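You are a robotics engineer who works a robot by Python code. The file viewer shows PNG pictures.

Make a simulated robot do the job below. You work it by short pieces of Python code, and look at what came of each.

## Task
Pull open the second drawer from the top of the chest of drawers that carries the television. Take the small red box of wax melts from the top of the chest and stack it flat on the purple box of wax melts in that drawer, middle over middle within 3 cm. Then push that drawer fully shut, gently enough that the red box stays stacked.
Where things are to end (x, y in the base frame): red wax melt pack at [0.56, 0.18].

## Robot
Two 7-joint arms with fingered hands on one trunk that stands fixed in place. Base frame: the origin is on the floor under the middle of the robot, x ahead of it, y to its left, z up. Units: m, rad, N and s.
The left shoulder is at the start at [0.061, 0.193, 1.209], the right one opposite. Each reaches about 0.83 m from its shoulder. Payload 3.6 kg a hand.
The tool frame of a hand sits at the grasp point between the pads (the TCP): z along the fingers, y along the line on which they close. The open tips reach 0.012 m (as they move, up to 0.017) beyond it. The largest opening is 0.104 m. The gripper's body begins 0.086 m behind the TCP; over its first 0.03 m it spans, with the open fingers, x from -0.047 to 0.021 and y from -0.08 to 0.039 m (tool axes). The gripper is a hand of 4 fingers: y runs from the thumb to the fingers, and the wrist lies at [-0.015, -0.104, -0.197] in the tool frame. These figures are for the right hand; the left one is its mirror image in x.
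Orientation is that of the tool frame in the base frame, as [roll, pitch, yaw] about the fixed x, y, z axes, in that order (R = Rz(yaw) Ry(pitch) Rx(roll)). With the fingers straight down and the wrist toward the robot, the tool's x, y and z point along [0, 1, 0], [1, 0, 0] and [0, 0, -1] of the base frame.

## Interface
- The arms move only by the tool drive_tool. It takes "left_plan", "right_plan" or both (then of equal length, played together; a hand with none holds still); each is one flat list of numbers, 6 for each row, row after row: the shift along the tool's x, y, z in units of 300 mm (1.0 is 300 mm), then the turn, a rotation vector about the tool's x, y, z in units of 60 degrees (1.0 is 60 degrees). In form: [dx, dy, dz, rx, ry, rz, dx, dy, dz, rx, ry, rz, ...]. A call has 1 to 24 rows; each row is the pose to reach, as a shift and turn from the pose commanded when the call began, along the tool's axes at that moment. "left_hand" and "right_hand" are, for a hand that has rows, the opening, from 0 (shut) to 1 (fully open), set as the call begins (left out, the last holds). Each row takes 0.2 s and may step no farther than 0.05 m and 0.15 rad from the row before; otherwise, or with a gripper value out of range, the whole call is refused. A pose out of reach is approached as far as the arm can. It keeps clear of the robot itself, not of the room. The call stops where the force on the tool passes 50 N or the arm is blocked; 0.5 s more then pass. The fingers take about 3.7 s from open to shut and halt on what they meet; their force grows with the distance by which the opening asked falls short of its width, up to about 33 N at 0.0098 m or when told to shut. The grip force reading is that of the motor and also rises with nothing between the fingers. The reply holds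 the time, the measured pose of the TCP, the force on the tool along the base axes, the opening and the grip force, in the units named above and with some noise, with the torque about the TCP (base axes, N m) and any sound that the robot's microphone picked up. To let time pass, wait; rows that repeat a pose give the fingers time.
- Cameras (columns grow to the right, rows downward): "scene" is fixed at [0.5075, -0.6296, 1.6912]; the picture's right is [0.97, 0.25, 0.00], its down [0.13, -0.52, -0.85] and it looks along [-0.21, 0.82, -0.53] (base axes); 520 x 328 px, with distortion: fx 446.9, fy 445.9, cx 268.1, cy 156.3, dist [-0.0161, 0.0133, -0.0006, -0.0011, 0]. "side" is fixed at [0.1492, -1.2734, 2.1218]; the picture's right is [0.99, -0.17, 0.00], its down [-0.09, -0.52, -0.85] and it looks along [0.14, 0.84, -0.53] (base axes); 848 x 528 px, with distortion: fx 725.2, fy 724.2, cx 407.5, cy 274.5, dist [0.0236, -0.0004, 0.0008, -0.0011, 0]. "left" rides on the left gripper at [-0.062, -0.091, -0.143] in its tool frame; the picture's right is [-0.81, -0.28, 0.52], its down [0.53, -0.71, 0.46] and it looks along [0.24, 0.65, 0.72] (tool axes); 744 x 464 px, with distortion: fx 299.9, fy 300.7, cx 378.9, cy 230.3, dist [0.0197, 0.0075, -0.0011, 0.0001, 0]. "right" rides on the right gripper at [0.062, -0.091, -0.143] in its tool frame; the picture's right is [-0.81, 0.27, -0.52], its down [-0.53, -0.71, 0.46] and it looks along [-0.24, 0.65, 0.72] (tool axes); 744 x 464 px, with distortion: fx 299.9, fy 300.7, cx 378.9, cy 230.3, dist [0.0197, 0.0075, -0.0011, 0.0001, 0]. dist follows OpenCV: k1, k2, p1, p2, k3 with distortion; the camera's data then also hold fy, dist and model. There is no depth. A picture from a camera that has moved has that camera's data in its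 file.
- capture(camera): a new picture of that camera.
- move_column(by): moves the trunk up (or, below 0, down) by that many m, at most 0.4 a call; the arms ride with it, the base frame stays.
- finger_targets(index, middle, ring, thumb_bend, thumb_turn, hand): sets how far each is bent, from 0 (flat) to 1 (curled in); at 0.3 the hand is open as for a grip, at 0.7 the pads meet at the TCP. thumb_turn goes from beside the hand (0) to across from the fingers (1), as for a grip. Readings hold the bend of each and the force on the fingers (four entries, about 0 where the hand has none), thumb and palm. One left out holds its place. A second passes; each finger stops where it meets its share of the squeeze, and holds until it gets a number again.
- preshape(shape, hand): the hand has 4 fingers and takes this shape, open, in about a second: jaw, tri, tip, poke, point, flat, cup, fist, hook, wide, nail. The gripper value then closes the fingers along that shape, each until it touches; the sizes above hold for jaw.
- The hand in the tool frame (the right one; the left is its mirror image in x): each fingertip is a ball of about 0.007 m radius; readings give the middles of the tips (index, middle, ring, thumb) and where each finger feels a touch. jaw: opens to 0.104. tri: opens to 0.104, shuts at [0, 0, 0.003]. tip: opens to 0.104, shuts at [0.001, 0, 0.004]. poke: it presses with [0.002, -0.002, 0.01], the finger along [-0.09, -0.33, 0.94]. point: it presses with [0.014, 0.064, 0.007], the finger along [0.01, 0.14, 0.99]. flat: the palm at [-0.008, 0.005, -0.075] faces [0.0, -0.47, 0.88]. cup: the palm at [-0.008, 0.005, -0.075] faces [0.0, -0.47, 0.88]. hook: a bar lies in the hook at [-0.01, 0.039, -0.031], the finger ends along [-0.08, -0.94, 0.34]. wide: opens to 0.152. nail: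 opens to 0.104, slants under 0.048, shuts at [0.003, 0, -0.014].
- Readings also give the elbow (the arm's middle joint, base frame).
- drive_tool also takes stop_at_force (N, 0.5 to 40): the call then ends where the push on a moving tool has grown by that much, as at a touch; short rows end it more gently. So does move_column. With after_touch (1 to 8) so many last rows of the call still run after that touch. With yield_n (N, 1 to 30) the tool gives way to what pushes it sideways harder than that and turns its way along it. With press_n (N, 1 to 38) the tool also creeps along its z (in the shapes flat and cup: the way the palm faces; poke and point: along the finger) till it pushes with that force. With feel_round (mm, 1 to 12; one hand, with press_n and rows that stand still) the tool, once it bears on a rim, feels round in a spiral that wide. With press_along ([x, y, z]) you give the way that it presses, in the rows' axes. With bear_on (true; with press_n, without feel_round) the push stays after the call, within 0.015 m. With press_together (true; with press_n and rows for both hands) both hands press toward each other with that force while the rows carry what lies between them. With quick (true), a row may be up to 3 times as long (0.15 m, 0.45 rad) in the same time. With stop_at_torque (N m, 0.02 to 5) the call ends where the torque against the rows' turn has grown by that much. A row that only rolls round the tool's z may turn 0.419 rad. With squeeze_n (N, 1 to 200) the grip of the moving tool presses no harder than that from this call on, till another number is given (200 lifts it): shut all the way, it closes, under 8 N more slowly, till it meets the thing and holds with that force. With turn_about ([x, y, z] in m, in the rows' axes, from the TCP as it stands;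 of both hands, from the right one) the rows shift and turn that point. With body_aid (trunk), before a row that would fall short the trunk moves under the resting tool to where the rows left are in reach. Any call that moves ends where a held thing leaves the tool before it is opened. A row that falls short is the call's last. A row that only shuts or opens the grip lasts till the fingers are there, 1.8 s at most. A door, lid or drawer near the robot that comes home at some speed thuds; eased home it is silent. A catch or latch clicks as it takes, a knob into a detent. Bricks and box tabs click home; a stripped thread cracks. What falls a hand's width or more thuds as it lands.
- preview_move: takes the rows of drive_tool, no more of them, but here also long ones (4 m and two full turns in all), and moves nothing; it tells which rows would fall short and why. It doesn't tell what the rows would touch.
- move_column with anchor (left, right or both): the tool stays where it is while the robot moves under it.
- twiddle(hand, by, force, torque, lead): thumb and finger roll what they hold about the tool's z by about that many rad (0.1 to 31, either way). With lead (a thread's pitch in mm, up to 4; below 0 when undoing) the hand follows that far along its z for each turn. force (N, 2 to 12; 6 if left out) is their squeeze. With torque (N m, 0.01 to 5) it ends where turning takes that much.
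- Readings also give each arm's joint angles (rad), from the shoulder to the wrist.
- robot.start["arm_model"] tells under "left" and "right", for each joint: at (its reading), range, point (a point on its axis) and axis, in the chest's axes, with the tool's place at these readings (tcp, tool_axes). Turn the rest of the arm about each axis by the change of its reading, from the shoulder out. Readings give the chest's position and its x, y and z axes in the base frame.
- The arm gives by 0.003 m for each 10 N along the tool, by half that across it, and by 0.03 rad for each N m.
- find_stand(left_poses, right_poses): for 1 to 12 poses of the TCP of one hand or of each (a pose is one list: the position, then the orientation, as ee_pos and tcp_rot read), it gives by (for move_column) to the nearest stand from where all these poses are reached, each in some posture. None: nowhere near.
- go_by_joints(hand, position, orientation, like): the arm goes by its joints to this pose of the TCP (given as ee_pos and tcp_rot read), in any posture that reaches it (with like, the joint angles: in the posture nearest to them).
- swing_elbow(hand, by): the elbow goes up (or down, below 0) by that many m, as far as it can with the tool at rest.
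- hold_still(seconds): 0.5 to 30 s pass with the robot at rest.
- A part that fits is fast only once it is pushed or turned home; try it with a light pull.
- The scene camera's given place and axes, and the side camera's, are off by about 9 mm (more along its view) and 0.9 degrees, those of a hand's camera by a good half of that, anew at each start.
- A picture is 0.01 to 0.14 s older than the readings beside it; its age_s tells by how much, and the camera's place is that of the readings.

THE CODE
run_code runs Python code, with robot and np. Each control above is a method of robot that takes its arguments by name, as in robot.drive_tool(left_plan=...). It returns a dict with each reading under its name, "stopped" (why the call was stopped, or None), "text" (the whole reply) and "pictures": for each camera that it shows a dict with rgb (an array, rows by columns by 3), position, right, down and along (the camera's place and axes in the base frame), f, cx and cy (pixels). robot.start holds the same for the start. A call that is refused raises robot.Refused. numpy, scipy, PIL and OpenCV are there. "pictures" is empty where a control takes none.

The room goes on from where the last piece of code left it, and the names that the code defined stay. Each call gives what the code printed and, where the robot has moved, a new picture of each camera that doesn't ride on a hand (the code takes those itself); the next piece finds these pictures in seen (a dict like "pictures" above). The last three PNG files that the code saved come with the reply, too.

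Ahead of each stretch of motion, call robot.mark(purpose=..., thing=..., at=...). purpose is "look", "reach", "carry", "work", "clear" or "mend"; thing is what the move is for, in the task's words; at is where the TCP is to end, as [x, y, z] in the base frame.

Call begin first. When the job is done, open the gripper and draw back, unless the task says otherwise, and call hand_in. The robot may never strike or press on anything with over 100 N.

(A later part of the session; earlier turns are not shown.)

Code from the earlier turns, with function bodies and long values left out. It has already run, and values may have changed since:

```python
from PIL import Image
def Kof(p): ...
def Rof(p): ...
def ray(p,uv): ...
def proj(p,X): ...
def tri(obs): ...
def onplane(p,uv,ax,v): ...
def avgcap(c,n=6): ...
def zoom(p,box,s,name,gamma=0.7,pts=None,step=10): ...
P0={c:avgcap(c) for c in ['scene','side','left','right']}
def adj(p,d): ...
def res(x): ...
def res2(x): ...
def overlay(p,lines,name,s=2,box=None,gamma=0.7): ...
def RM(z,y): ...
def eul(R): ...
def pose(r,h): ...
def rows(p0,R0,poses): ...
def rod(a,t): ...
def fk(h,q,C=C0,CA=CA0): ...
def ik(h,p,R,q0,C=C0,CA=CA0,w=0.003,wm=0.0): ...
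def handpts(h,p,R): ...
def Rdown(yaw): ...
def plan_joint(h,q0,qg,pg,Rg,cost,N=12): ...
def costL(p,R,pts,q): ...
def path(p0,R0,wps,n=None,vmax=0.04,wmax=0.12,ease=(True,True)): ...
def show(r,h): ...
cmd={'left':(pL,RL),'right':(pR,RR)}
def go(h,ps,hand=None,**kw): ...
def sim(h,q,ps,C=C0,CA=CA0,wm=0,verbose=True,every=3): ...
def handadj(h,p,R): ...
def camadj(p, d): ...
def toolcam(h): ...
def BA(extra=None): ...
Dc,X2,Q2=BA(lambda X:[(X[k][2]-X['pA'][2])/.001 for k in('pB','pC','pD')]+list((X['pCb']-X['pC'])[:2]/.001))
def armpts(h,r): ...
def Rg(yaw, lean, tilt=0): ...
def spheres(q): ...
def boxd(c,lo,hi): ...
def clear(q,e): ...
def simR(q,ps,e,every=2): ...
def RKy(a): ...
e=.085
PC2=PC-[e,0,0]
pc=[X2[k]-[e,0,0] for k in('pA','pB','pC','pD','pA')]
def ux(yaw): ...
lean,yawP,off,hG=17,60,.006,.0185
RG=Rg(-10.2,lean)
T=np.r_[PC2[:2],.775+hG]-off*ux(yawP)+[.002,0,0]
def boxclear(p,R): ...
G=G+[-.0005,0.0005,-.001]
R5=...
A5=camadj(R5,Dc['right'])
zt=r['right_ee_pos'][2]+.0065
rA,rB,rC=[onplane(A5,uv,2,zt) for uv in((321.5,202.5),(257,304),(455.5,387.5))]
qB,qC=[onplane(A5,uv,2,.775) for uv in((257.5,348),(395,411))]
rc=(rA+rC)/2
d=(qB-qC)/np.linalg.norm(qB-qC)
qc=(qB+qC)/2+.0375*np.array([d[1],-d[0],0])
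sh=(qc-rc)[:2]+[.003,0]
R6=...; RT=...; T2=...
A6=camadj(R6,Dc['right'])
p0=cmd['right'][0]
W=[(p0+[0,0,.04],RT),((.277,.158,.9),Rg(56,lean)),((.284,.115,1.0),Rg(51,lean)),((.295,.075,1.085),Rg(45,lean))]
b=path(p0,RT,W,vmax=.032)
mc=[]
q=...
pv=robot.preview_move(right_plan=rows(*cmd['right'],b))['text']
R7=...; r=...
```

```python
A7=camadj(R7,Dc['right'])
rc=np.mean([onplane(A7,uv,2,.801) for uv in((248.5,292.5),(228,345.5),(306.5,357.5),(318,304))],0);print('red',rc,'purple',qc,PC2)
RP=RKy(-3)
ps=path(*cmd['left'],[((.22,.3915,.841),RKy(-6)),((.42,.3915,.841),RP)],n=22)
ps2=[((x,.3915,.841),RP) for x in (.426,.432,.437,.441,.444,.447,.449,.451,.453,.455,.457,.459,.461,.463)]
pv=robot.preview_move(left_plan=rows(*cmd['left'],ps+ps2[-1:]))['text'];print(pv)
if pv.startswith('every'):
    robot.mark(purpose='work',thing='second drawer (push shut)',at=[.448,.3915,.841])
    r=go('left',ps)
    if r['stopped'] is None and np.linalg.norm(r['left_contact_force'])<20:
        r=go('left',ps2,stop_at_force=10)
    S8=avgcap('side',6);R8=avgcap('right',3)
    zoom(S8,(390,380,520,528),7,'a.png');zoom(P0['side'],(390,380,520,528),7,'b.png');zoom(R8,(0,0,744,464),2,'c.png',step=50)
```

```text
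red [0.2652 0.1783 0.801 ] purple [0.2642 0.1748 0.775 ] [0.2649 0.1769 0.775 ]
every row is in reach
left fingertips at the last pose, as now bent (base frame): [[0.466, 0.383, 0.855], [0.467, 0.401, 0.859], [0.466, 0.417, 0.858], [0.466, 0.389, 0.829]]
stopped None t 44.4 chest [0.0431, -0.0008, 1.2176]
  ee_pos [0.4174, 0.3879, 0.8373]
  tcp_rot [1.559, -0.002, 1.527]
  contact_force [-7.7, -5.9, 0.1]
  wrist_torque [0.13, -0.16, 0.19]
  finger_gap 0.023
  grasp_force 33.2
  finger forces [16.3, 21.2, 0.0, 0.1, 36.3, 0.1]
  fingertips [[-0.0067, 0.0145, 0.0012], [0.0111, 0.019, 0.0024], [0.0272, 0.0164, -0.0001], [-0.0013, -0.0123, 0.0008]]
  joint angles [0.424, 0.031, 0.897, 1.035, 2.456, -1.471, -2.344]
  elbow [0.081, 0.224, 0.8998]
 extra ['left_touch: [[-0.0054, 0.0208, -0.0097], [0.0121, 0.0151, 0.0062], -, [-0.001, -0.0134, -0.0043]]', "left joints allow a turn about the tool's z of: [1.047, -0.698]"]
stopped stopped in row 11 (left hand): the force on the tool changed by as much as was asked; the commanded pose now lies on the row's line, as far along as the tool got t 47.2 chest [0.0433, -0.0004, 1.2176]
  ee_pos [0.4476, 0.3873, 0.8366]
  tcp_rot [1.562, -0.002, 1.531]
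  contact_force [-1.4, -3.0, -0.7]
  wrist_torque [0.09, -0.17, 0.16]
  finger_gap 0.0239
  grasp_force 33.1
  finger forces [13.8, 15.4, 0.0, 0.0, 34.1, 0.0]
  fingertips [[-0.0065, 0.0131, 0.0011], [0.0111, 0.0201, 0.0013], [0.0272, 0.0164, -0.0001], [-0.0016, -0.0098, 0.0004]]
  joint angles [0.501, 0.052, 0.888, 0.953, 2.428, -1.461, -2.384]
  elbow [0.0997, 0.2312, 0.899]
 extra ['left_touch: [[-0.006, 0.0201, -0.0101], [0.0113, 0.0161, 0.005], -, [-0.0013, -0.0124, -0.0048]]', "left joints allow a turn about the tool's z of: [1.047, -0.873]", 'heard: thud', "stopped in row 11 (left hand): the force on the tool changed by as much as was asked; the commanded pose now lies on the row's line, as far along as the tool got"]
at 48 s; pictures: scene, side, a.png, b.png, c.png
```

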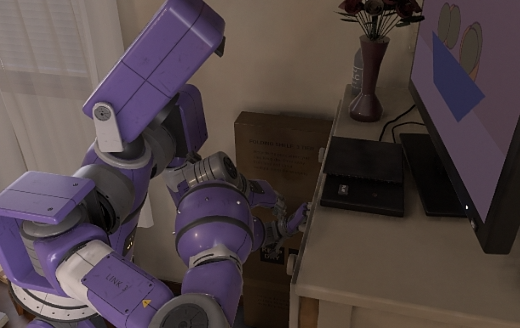

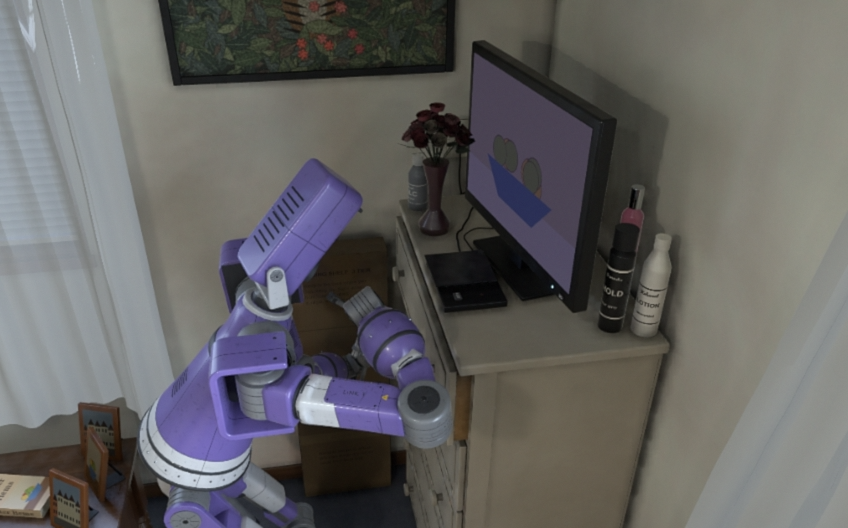

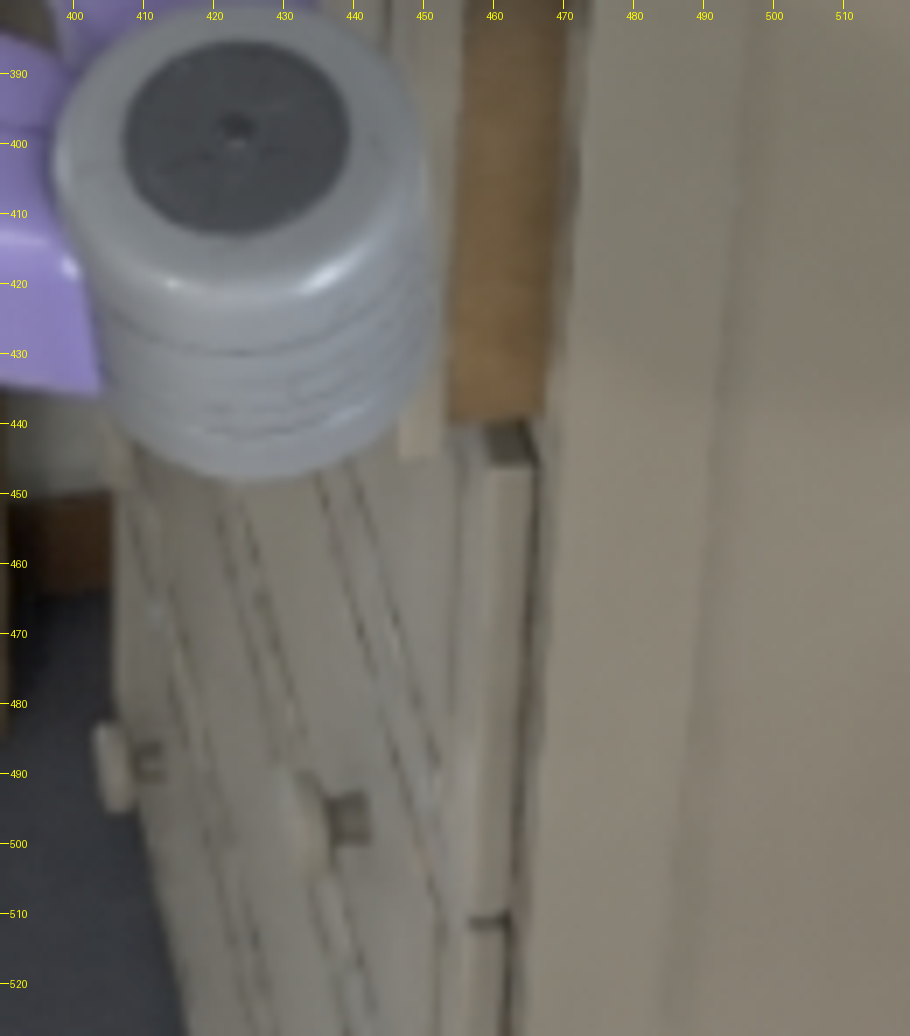

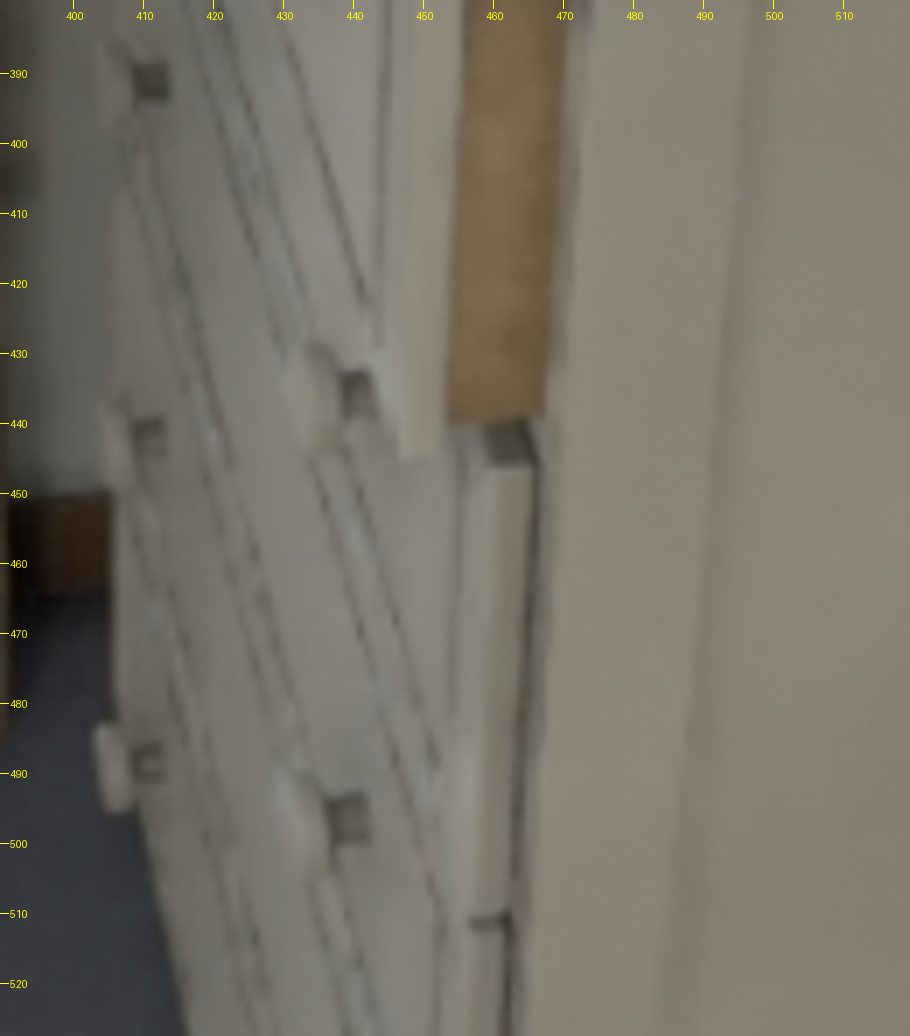

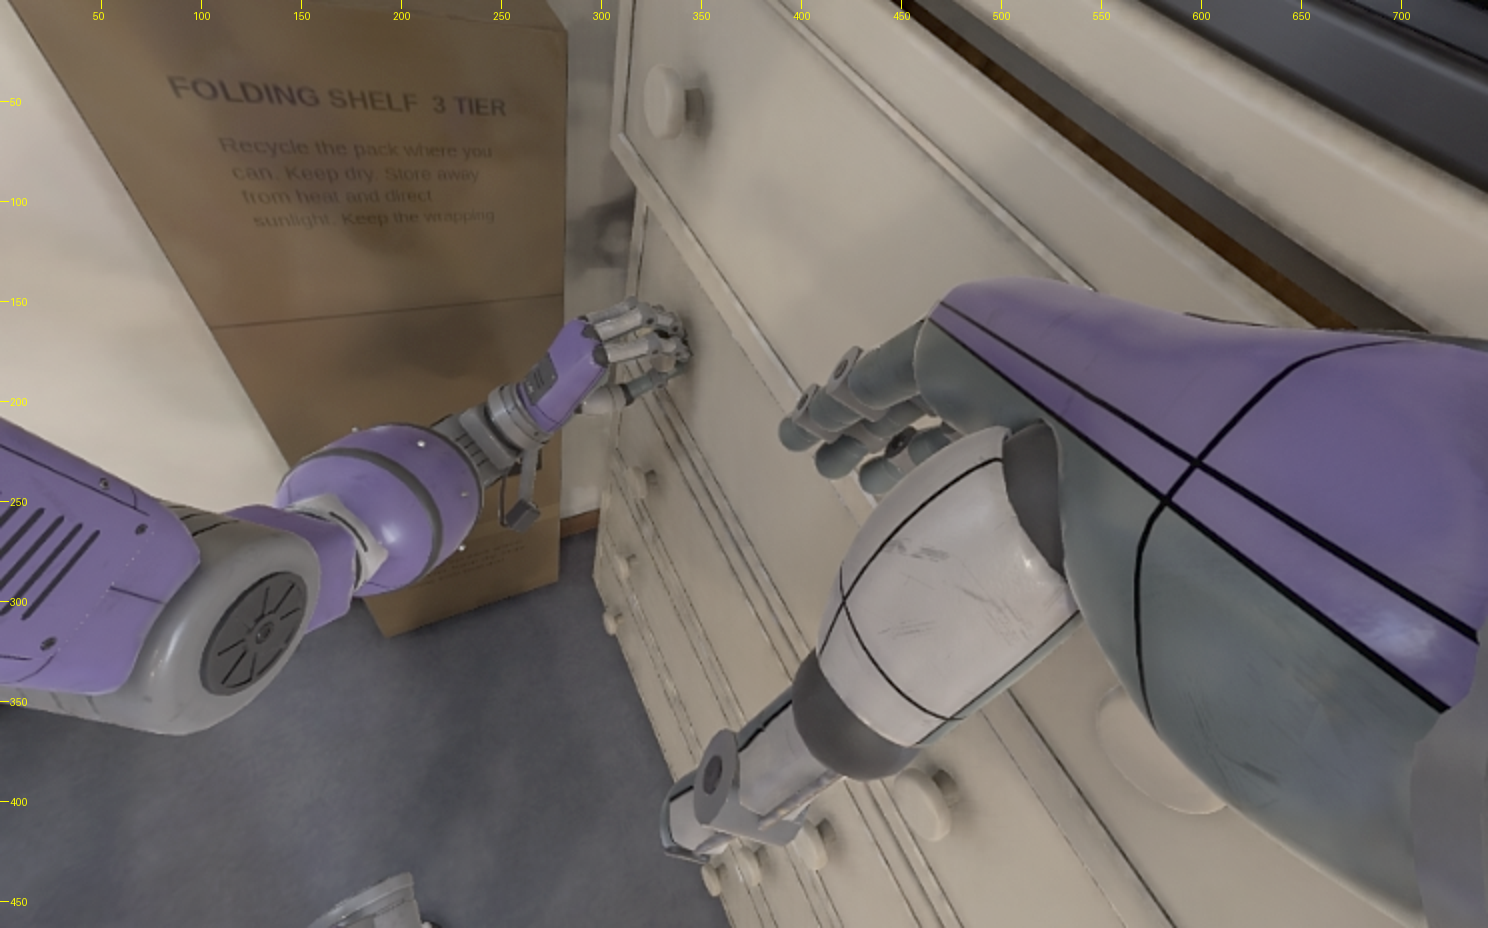

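```python
robot.mark(purpose='clear',thing='knob of the second drawer',at=[.32,.39,.84])
r=go('left',[cmd['left']],0.62)
if r['left_finger_gap']>.05:
    r=go('left',path(*cmd['left'],[((.32,.39,.84),cmd['left'][1])],vmax=.025),1.0)
S9=avgcap('side',6);R9=avgcap('right',3);Sc9=avgcap('scene',4)
def g_(a): return (255*(a/255.)**.7).astype(np.uint8)
Image.fromarray(np.hstack([g_(P0['side']['rgb'][20:528,380:700]),g_(S9['rgb'][20:528,380:700])])).resize((1600,1270),Image.BICUBIC).save('a.png')
for im in (P0['side'],S9): print(im['rgb'][470:476,450:470].mean((0,2)).round())
zoom(R9,(0,0,744,464),2,'c.png',step=50)
```

```text
stopped None t 51.1 chest [0.0426, -0.0004, 1.2177]
  ee_pos [0.4445, 0.3896, 0.8391]
  tcp_rot [1.557, -0.002, 1.532]
  contact_force [-7.2, -0.4, 0.7]
  wrist_torque [0.02, -0.05, 0.04]
  finger_gap 0.0493
  grasp_force 0.1
  finger forces [0.1, 4.3, 0.0, 0.0, 3.0, 0.1]
  fingertips [[-0.0056, 0.0336, 0.0037], [0.0118, 0.035, 0.0036], [0.027, 0.0353, 0.0002], [-0.0007, -0.0284, 0.0029]]
  joint angles [0.496, 0.052, 0.89, 0.963, 2.431, -1.461, -2.377]
  elbow [0.0997, 0.2351, 0.8995]
 extra ['left_mean force: [-5.01, -0.78, -0.43]', 'left_touch: [-, [0.0143, 0.0343, 0.0127], -, [-0.0035, -0.0318, 0.0122]]', 'right_mean force: [0.11, 0.08, 0.04]', "left joints allow a turn about the tool's z of: [1.047, -0.873]"]
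[98. 98. 98. 93. 82. 91. 99. 98. 97. 93. 88. 85. 83. 79. 61. 49. 66. 75. 88. 97.]
[95. 94. 94. 89. 79. 87. 95. 94. 94. 93. 88. 85. 83. 79. 62. 48. 65. 73. 87. 97.]
at 52 s; pictures: scene, side, a.png, c.png
```

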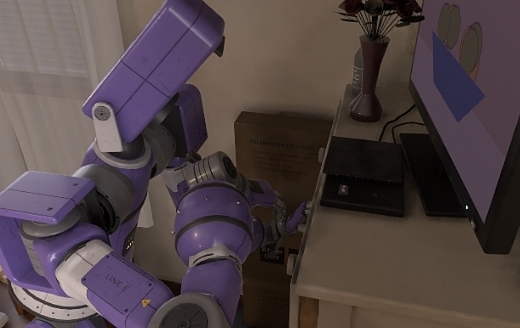

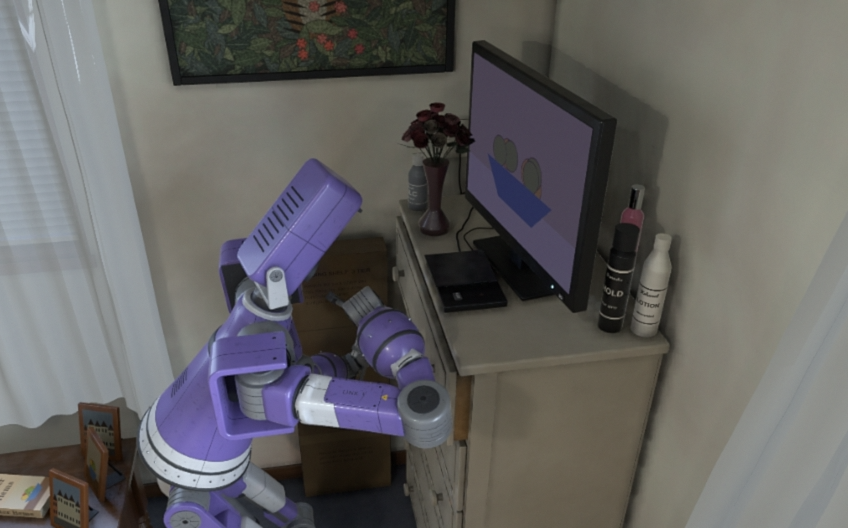

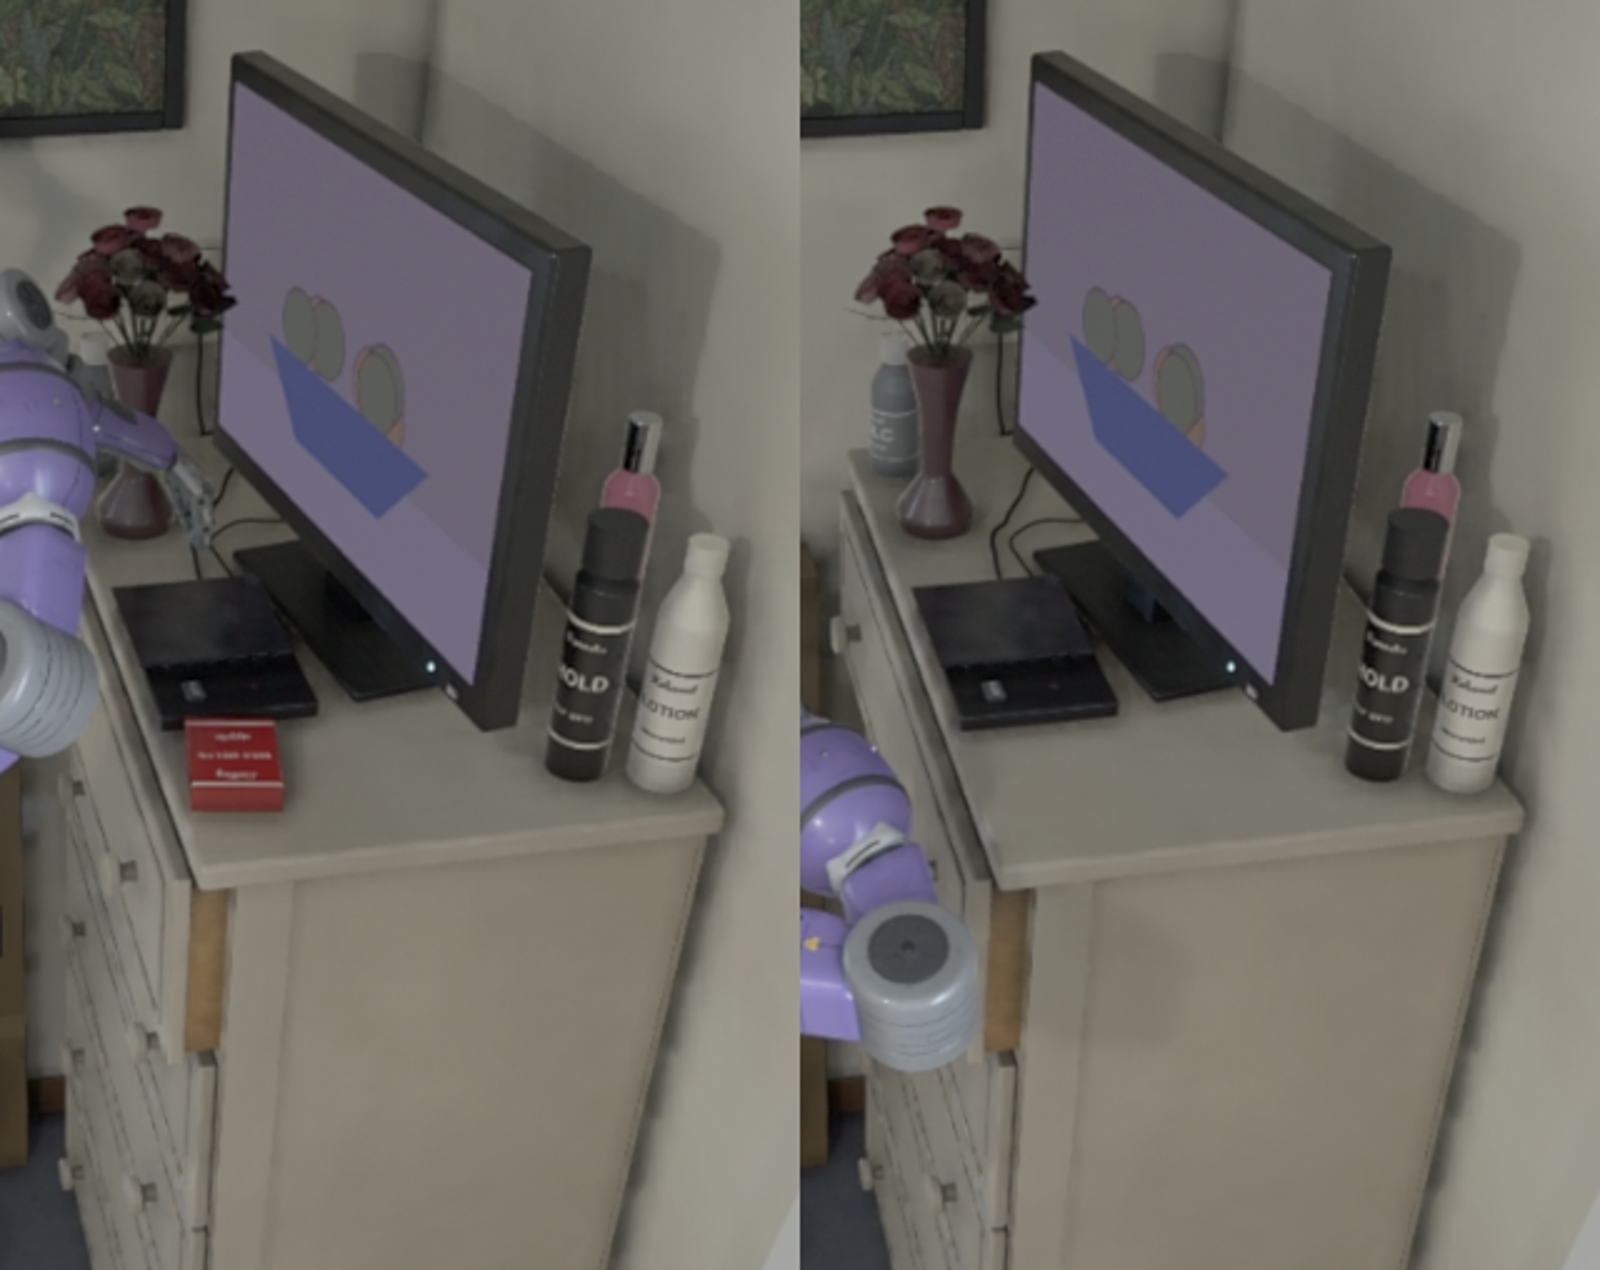

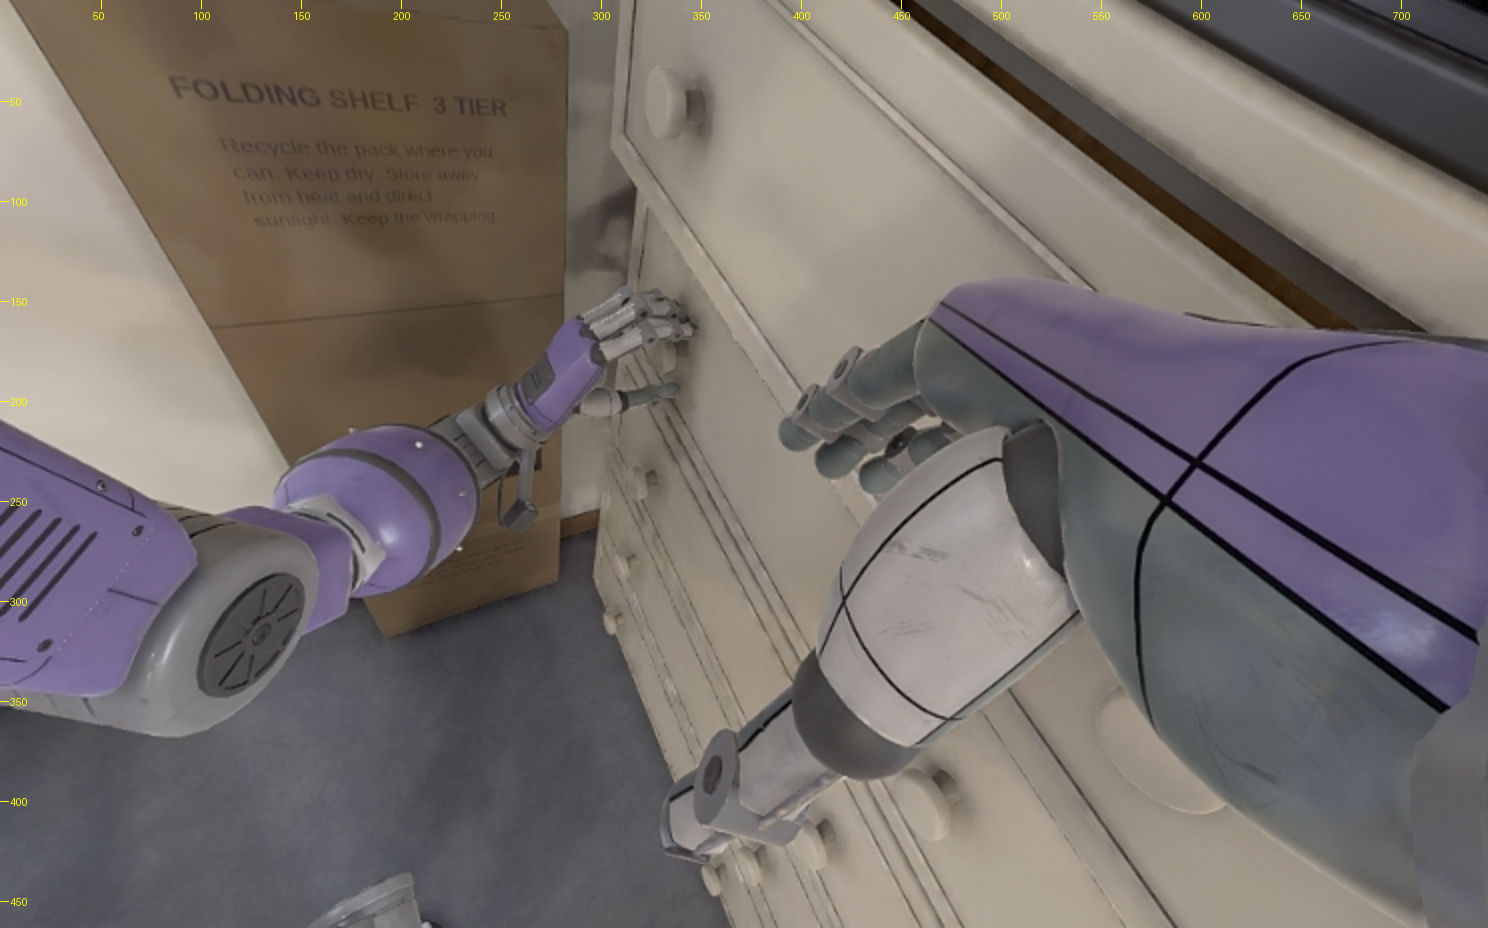

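```python
p0,R0=cmd['left']
ps=[(p0-[d,0,0],R0) for d in (.004,.008,.014,.026,.046,.07,.094,.112,.122)]
print(robot.preview_move(left_plan=rows(p0,R0,ps))['text'])
robot.mark(purpose='clear',thing='knob of the second drawer',at=[.325,.39,.84])
r=go('left',ps,1.0)
S9=avgcap('side',6);R9=avgcap('right',3)
for im in (P0['side'],S9): print(im['rgb'][470:476,450:470].mean((0,2)).round())
print(r['right_contact_force'],r['right_ee_pos'])
zoom(R9,(0,0,744,464),2,'c.png',step=50)
```

```text
every row is in reach
left fingertips at the last pose, as now bent (base frame): [[0.33, 0.382, 0.877], [0.33, 0.399, 0.878], [0.327, 0.415, 0.878], [0.329, 0.388, 0.798]]
stopped None t 56.7 chest [0.0418, -0.0008, 1.2167]
  ee_pos [0.3269, 0.3871, 0.8386]
  tcp_rot [1.567, 0.0, 1.527]
  contact_force [0.2, -0.3, 0.2]
  wrist_torque [0.0, 0.0, -0.02]
  finger_gap 0.0978
  grasp_force 0.1
  finger forces [0.1, 0.1, 0.0, 0.0, 0.0, 0.0]
  fingertips [[-0.0062, 0.0576, 0.0035], [0.011, 0.0585, 0.0037], [0.0268, 0.0597, -0.0006], [0.0007, -0.0599, 0.0016]]
  joint angles [0.218, -0.031, 0.948, 1.197, 2.543, -1.538, -2.274]
  elbow [0.0116, 0.2075, 0.8999]
 extra ["left joints allow a turn about the tool's z of: [1.222, -0.175]"]
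[98. 98. 98. 93. 82. 91. 99. 98. 97. 93. 88. 85. 83. 79. 61. 49. 66. 75. 88. 97.]
[92. 92. 92. 87. 78. 84. 92. 92. 93. 93. 88. 85. 83. 79. 62. 49. 65. 74. 88. 97.]
[-0.4, 0.0, -0.2] [0.2929, 0.0761, 1.0833]
at 58 s; pictures: scene, side, c.png
```

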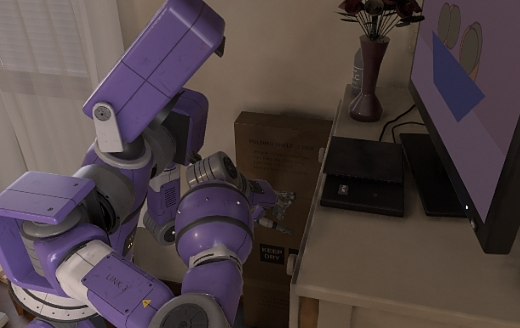

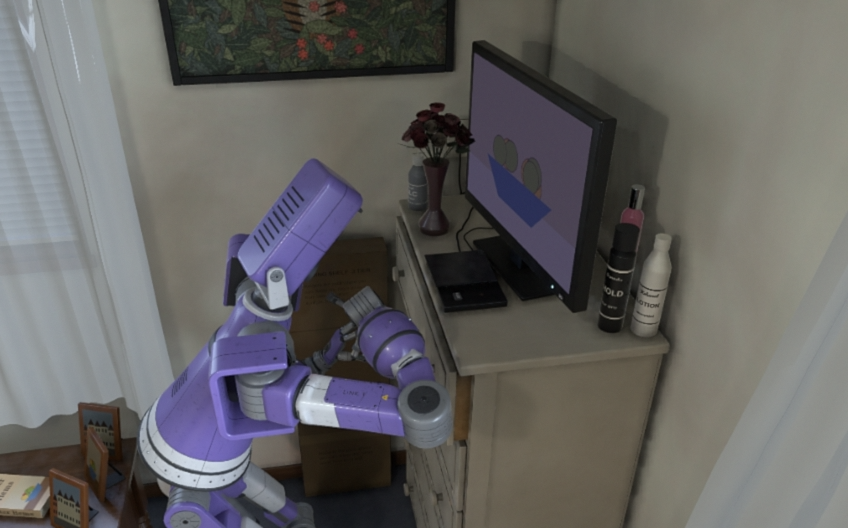

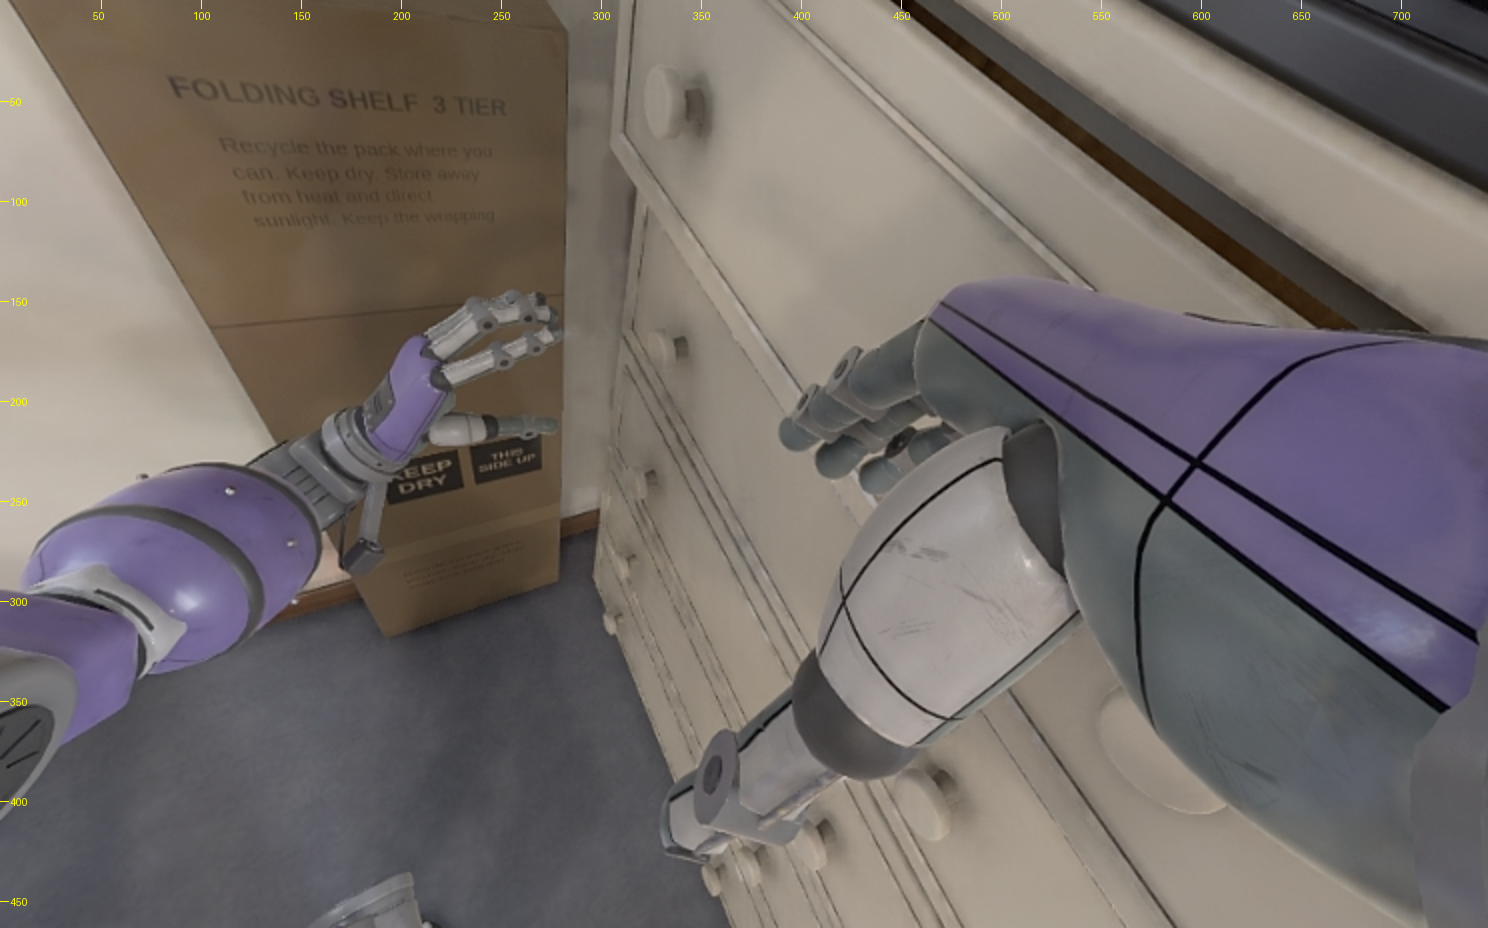

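Request:
hand_in()

```text
Handed in.
```

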